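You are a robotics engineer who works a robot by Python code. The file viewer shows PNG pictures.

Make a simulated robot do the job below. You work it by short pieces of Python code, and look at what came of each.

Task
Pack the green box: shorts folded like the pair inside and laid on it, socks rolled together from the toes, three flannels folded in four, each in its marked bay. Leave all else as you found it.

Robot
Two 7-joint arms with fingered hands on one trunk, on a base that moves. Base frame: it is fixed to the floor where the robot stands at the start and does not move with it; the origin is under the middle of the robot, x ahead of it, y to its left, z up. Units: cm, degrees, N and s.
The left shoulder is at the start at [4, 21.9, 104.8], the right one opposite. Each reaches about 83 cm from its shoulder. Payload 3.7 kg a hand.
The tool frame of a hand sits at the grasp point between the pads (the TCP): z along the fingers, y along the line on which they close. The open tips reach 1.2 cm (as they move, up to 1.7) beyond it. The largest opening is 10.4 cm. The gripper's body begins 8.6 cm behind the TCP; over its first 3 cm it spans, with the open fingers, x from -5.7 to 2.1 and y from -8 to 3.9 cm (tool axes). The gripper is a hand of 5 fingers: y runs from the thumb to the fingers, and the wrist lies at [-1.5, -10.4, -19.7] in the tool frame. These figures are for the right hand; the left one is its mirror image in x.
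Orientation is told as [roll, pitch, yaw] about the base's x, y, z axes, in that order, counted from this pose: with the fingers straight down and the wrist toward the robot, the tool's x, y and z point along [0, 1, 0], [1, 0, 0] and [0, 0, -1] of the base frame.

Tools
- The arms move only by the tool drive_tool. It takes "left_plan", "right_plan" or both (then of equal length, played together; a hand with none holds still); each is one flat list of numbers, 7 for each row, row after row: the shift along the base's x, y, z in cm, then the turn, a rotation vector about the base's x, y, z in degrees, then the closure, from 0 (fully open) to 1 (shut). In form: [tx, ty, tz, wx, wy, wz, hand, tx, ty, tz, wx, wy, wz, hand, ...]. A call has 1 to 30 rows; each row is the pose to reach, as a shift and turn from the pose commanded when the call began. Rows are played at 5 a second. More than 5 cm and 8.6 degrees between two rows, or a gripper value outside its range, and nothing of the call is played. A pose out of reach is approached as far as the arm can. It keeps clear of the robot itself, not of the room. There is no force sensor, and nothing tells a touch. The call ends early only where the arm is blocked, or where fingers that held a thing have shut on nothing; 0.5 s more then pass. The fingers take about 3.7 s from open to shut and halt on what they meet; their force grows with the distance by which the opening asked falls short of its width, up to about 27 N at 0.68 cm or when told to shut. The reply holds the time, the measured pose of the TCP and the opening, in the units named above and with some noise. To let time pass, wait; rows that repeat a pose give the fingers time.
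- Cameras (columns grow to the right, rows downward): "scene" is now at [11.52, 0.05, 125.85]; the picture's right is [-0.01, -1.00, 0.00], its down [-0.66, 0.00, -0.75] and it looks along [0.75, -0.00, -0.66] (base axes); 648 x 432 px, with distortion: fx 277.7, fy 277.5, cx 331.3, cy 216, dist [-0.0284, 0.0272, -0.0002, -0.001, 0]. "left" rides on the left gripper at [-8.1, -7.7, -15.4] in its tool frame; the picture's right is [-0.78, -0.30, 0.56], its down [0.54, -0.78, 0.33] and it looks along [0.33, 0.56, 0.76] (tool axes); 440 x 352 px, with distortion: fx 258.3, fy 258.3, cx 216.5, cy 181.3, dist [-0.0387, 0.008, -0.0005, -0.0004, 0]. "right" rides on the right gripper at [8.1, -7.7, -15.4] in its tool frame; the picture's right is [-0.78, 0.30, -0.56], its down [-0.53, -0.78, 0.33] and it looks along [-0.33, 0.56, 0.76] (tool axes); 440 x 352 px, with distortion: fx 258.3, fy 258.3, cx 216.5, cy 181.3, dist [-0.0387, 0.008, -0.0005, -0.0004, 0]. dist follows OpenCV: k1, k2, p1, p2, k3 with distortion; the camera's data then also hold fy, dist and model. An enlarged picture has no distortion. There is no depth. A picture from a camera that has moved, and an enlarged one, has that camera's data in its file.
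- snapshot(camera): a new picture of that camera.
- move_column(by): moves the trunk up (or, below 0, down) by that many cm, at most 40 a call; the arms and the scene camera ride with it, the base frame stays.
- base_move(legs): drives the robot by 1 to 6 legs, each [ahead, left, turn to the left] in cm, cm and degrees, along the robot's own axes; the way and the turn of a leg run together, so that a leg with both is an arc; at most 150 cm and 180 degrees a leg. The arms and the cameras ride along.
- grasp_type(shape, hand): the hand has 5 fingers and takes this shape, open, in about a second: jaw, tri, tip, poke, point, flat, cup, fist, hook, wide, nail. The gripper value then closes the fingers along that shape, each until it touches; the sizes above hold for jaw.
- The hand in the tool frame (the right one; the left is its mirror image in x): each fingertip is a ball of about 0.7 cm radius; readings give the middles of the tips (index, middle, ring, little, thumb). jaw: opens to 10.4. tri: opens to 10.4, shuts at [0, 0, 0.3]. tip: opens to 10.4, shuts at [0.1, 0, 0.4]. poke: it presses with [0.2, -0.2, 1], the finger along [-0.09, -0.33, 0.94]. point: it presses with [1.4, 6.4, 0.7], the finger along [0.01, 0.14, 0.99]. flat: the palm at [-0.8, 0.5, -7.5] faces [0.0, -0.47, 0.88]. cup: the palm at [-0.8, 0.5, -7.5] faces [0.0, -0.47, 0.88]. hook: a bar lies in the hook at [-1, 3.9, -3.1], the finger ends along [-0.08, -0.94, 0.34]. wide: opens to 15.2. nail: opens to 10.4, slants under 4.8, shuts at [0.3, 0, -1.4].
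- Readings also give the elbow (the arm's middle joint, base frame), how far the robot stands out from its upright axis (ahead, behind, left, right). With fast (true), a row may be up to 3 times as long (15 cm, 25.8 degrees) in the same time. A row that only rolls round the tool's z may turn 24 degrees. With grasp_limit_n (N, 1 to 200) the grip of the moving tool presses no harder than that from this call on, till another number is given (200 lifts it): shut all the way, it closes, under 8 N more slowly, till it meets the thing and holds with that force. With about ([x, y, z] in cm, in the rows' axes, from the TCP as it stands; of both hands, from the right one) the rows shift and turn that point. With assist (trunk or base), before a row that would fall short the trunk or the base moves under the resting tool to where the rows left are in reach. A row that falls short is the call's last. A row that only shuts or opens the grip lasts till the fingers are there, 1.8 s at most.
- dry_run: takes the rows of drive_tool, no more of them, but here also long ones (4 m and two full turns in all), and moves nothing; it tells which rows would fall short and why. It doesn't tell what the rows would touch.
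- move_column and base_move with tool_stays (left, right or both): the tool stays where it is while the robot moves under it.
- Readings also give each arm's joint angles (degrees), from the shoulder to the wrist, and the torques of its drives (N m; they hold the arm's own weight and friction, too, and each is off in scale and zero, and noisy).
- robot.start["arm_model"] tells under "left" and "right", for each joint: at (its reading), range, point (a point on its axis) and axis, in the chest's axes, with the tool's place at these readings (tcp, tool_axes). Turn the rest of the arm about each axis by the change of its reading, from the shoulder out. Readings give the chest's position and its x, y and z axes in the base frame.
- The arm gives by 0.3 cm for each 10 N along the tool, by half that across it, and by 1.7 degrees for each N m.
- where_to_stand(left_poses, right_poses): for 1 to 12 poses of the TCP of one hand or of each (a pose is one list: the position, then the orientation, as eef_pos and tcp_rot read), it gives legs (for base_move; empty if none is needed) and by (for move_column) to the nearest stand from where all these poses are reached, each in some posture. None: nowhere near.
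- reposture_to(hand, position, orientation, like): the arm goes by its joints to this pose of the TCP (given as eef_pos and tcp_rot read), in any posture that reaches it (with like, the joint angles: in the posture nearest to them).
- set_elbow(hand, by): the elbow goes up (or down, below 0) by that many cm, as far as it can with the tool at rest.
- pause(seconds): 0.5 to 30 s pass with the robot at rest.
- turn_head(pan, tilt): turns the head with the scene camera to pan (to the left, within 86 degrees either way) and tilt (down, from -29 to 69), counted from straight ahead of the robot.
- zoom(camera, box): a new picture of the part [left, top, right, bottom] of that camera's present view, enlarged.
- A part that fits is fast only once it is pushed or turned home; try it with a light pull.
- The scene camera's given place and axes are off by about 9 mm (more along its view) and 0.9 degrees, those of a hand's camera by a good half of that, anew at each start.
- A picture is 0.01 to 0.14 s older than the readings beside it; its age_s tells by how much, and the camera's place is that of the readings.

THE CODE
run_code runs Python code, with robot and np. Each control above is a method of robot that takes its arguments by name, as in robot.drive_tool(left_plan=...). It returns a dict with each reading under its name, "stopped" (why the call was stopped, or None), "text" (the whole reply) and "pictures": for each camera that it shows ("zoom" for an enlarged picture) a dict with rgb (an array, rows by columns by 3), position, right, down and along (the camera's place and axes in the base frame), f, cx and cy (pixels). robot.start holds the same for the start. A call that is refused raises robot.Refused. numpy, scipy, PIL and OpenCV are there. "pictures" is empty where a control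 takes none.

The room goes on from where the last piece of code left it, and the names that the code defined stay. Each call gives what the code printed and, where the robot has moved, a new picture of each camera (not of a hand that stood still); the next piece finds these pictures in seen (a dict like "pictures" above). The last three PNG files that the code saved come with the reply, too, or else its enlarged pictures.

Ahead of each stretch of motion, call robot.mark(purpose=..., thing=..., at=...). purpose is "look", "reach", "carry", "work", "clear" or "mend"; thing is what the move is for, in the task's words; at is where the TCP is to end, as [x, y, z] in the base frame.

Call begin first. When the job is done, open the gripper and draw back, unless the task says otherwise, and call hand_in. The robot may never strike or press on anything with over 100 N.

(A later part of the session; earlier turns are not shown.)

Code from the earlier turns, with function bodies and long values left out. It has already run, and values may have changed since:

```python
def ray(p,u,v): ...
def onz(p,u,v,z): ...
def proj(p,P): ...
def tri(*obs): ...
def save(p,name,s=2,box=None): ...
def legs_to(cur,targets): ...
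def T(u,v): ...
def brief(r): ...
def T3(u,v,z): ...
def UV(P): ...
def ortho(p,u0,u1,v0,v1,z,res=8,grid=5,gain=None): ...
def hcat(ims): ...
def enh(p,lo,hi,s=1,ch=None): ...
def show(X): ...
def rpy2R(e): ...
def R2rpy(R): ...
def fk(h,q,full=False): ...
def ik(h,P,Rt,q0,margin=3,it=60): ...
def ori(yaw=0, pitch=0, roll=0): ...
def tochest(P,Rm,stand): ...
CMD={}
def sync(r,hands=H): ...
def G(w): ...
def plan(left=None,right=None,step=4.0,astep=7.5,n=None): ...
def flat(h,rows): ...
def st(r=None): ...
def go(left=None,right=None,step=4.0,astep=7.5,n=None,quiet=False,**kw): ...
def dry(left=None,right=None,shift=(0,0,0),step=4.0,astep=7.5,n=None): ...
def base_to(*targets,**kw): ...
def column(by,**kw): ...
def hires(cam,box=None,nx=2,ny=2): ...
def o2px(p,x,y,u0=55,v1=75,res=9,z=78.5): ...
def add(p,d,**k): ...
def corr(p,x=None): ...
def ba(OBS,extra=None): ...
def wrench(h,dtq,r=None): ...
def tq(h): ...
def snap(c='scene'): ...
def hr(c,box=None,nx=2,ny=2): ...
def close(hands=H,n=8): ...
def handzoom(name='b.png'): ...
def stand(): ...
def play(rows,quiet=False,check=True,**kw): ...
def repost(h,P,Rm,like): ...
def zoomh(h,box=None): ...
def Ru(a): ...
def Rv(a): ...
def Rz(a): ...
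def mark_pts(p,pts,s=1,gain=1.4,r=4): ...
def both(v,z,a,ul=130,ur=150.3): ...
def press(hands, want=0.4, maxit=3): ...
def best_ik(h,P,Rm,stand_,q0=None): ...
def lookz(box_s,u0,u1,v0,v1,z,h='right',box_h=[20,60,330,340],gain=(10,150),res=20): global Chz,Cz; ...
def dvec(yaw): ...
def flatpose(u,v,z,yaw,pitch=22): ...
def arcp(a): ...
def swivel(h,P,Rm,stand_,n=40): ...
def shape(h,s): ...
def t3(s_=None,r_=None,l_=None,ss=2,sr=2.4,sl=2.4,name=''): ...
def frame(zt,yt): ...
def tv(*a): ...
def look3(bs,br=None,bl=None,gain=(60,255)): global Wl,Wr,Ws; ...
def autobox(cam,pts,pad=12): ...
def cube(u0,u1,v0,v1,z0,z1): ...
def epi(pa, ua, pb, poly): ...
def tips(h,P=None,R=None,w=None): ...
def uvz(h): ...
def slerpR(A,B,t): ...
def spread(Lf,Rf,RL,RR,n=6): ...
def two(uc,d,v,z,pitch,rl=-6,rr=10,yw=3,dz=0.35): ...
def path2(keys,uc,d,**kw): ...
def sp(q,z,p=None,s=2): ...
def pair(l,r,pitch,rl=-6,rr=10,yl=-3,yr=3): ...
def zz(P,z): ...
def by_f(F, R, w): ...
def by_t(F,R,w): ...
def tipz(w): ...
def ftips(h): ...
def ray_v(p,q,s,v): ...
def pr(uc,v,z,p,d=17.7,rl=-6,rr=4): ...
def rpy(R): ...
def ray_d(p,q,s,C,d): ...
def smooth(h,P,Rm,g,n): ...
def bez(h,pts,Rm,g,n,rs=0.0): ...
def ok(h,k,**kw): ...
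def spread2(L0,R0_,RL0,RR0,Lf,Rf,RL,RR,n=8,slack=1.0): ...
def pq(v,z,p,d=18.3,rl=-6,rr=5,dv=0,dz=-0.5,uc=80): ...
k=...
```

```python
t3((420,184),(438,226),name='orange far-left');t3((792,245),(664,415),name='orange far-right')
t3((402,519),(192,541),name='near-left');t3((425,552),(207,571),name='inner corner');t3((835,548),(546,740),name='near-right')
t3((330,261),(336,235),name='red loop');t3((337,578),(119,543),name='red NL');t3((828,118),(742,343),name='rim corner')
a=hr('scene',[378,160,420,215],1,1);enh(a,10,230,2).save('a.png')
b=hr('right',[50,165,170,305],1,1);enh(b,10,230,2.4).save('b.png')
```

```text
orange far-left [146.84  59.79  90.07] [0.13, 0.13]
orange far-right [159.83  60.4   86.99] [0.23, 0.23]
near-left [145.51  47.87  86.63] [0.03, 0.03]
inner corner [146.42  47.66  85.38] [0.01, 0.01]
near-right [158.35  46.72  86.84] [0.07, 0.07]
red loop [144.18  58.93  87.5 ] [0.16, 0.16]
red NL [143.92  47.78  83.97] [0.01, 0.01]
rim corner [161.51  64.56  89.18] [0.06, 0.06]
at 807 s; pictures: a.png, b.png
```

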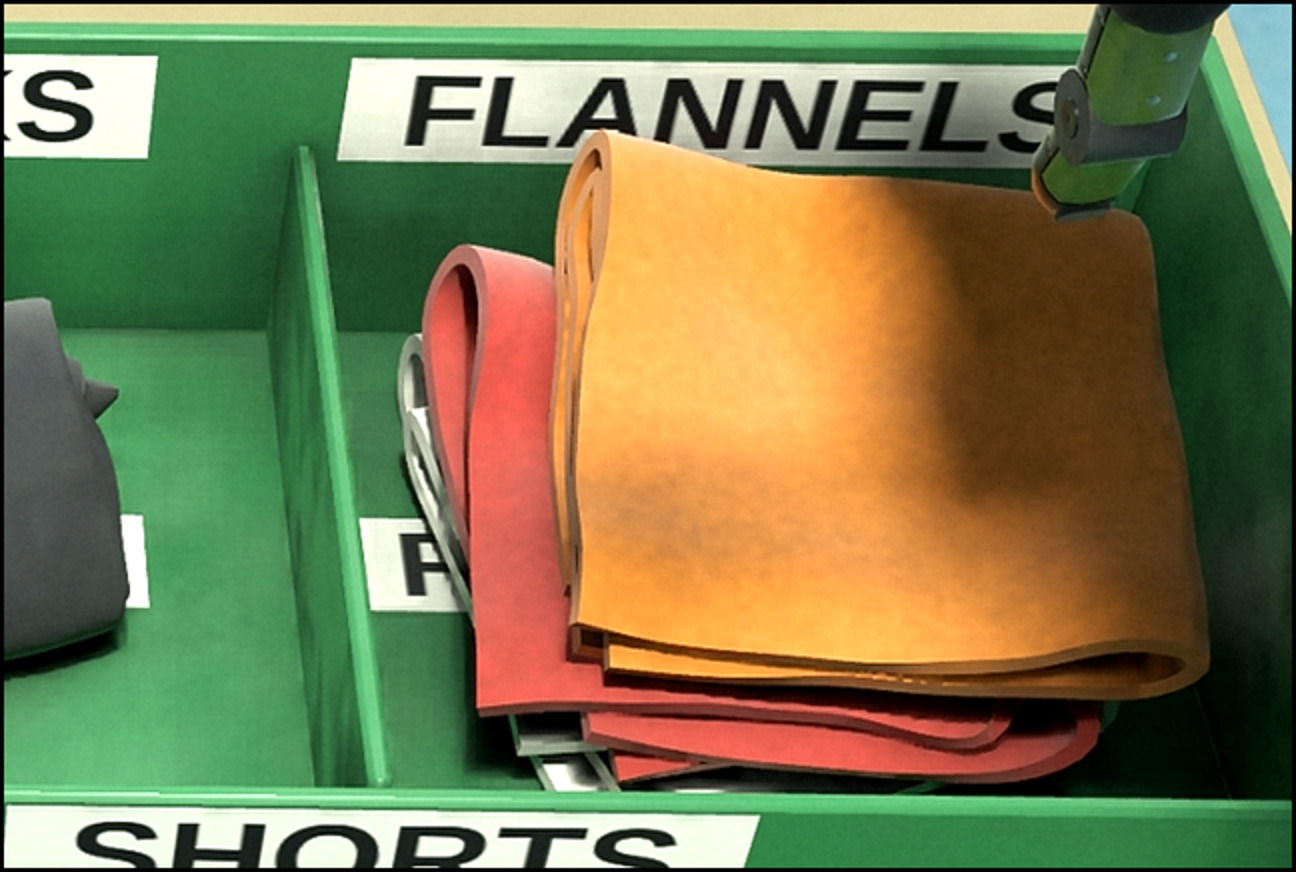

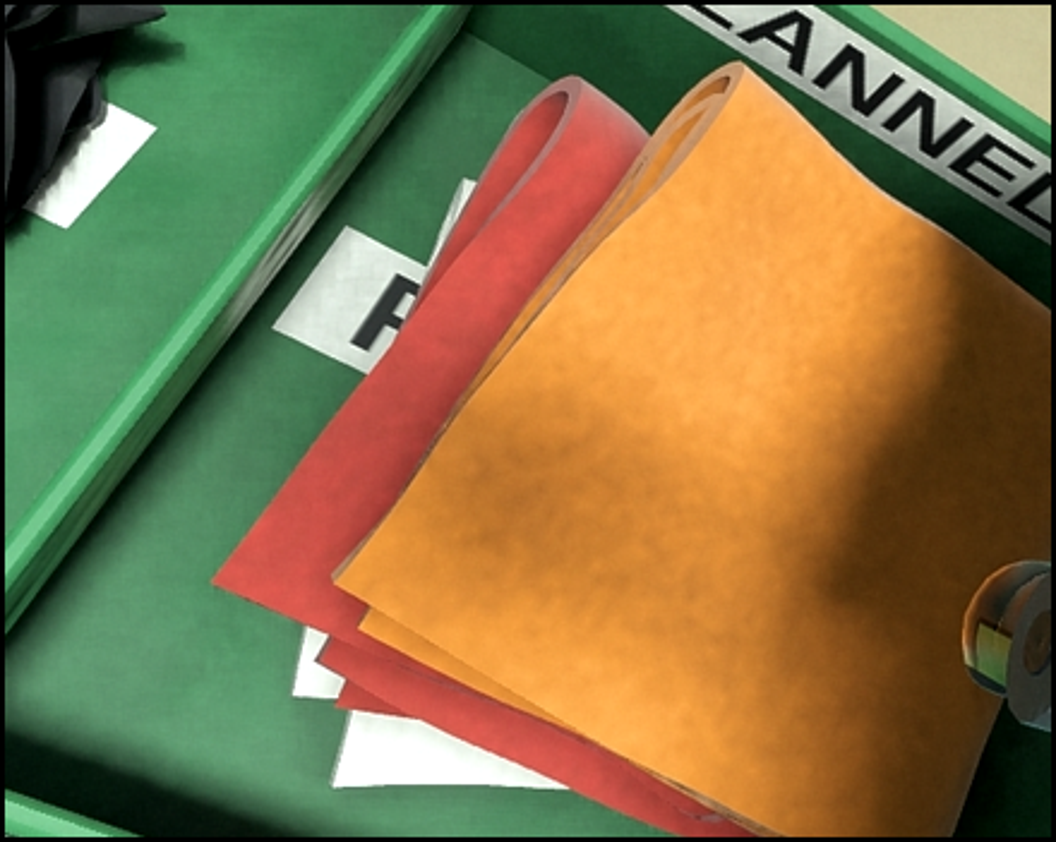

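```python
robot.mark(purpose='clear',thing='green box',at=list(T3(163,27,108)))
kr=bez('right',[(156,42,107),(163,27,108)],ori(8,20,0),0.0,10)
kl=bez('left',[(104,24,104)],CMD['left'][1],0.0,10)
dry(left=kl,right=kr,step=4.9,astep=8.4)
go(left=kl,right=kr,step=4.9,astep=8.4)
a=hr('scene',[270,145,530,385],2,2);enh(a,10,255,1).save('a.png')
print(a['rgb'].shape)
b=hr('scene',[305,150,455,228],1,1);enh(b,10,240,2).save('b.png')
c=hr('scene',[80,45,420,150],2,1);enh(c,10,255,1).save('c.png')
```

```text
10 rows: every row is in reach
left fingertips at the last pose, as now bent (base frame): [[156.9, 6.5, 104.6], [155.3, 7.1, 104.4], [153.7, 7.8, 104.7], [152.1, 8.1, 105.7], [154.4, 1.9, 102.7]]
right fingertips at the last pose, as now bent (base frame): [[213.6, 3.0, 109.0], [215.3, 3.0, 109.0], [217.0, 3.0, 109.3], [218.5, 2.8, 110.6], [214.3, -4.4, 106.4]]
t=810.0 stop=None base=[130.52 -16.45] hd=1.3 zc=123.1
 left uvz=[103.84  23.98 103.98] err=[-0.16 -0.02 -0.02] a=0.1 w=10.34 q=[ 68  92 -79 140  39 -37  59] tq=[ 6.45  2.94  5.62  1.07 -0.55  0.66 -0.06] el=[ 77 -12 123]
 right uvz=[162.93  26.95 108.03] err=[-0.07 -0.05  0.03] a=0.1 w=10.18 q=[ 121   97 -119  136   51  -48   46] tq=[ 5.37 -5.16  5.19 -0.8  -0.72  0.68  0.01] el=[184 -13 121]
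(838, 1084, 3)
at 810 s; pictures: scene, right, left, a.png, b.png, c.png
```

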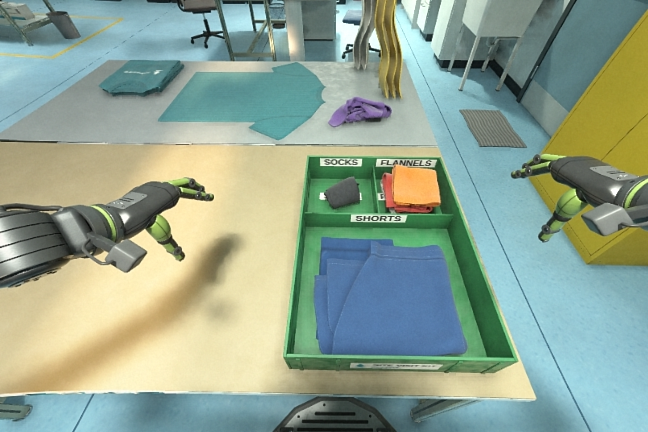

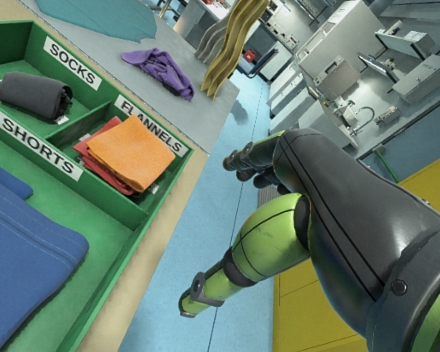

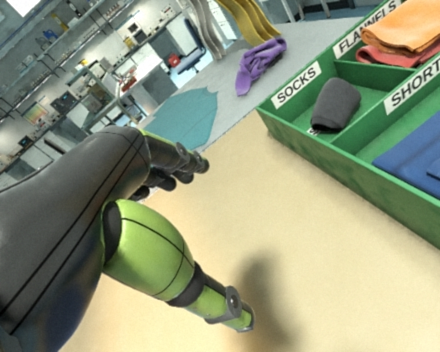

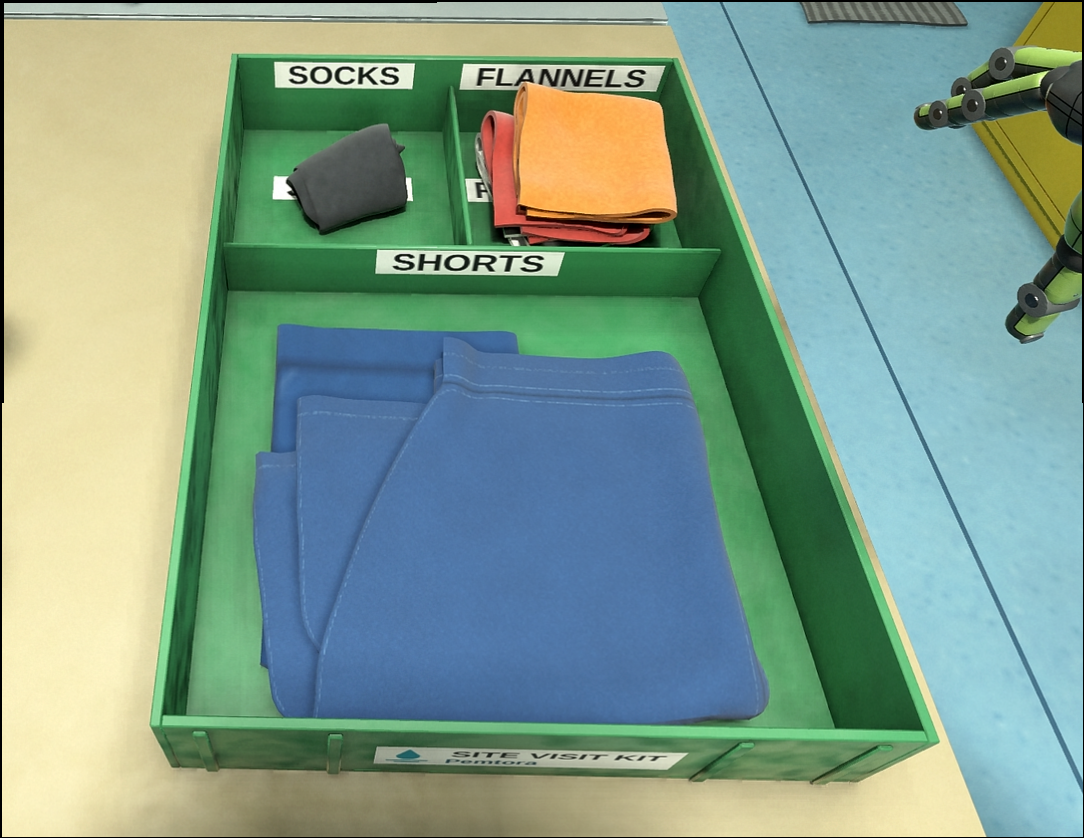

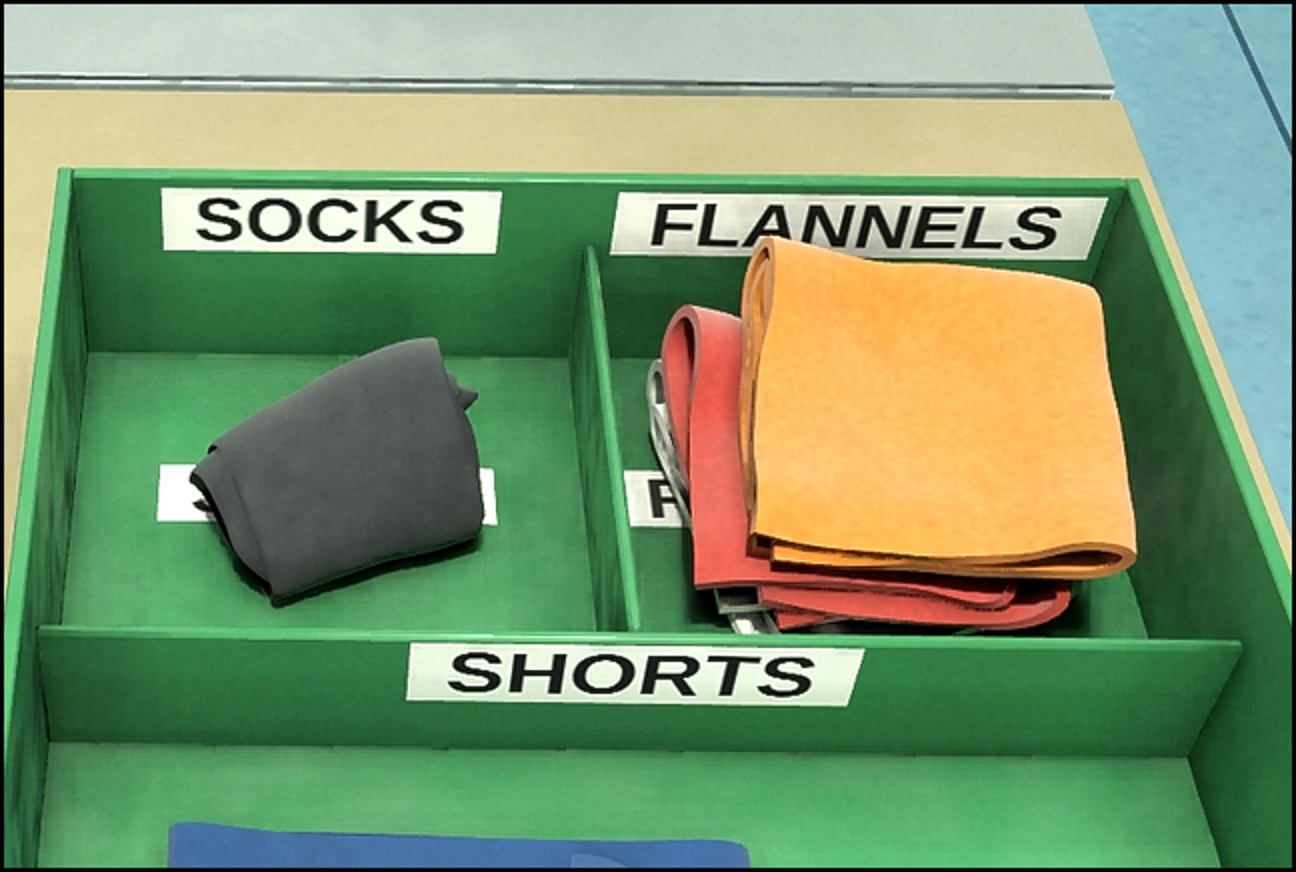

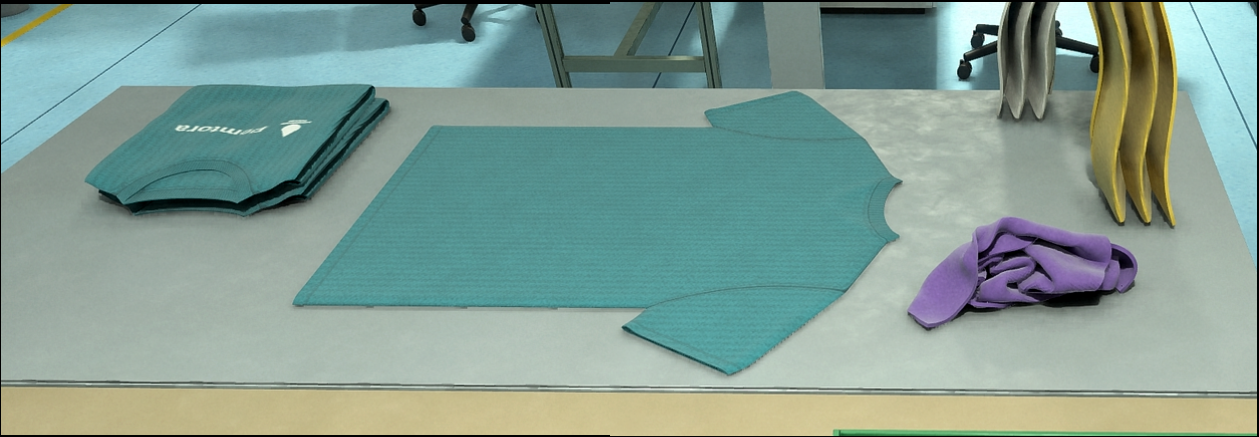

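Request:
hand_in()

```text
Handed in.
```

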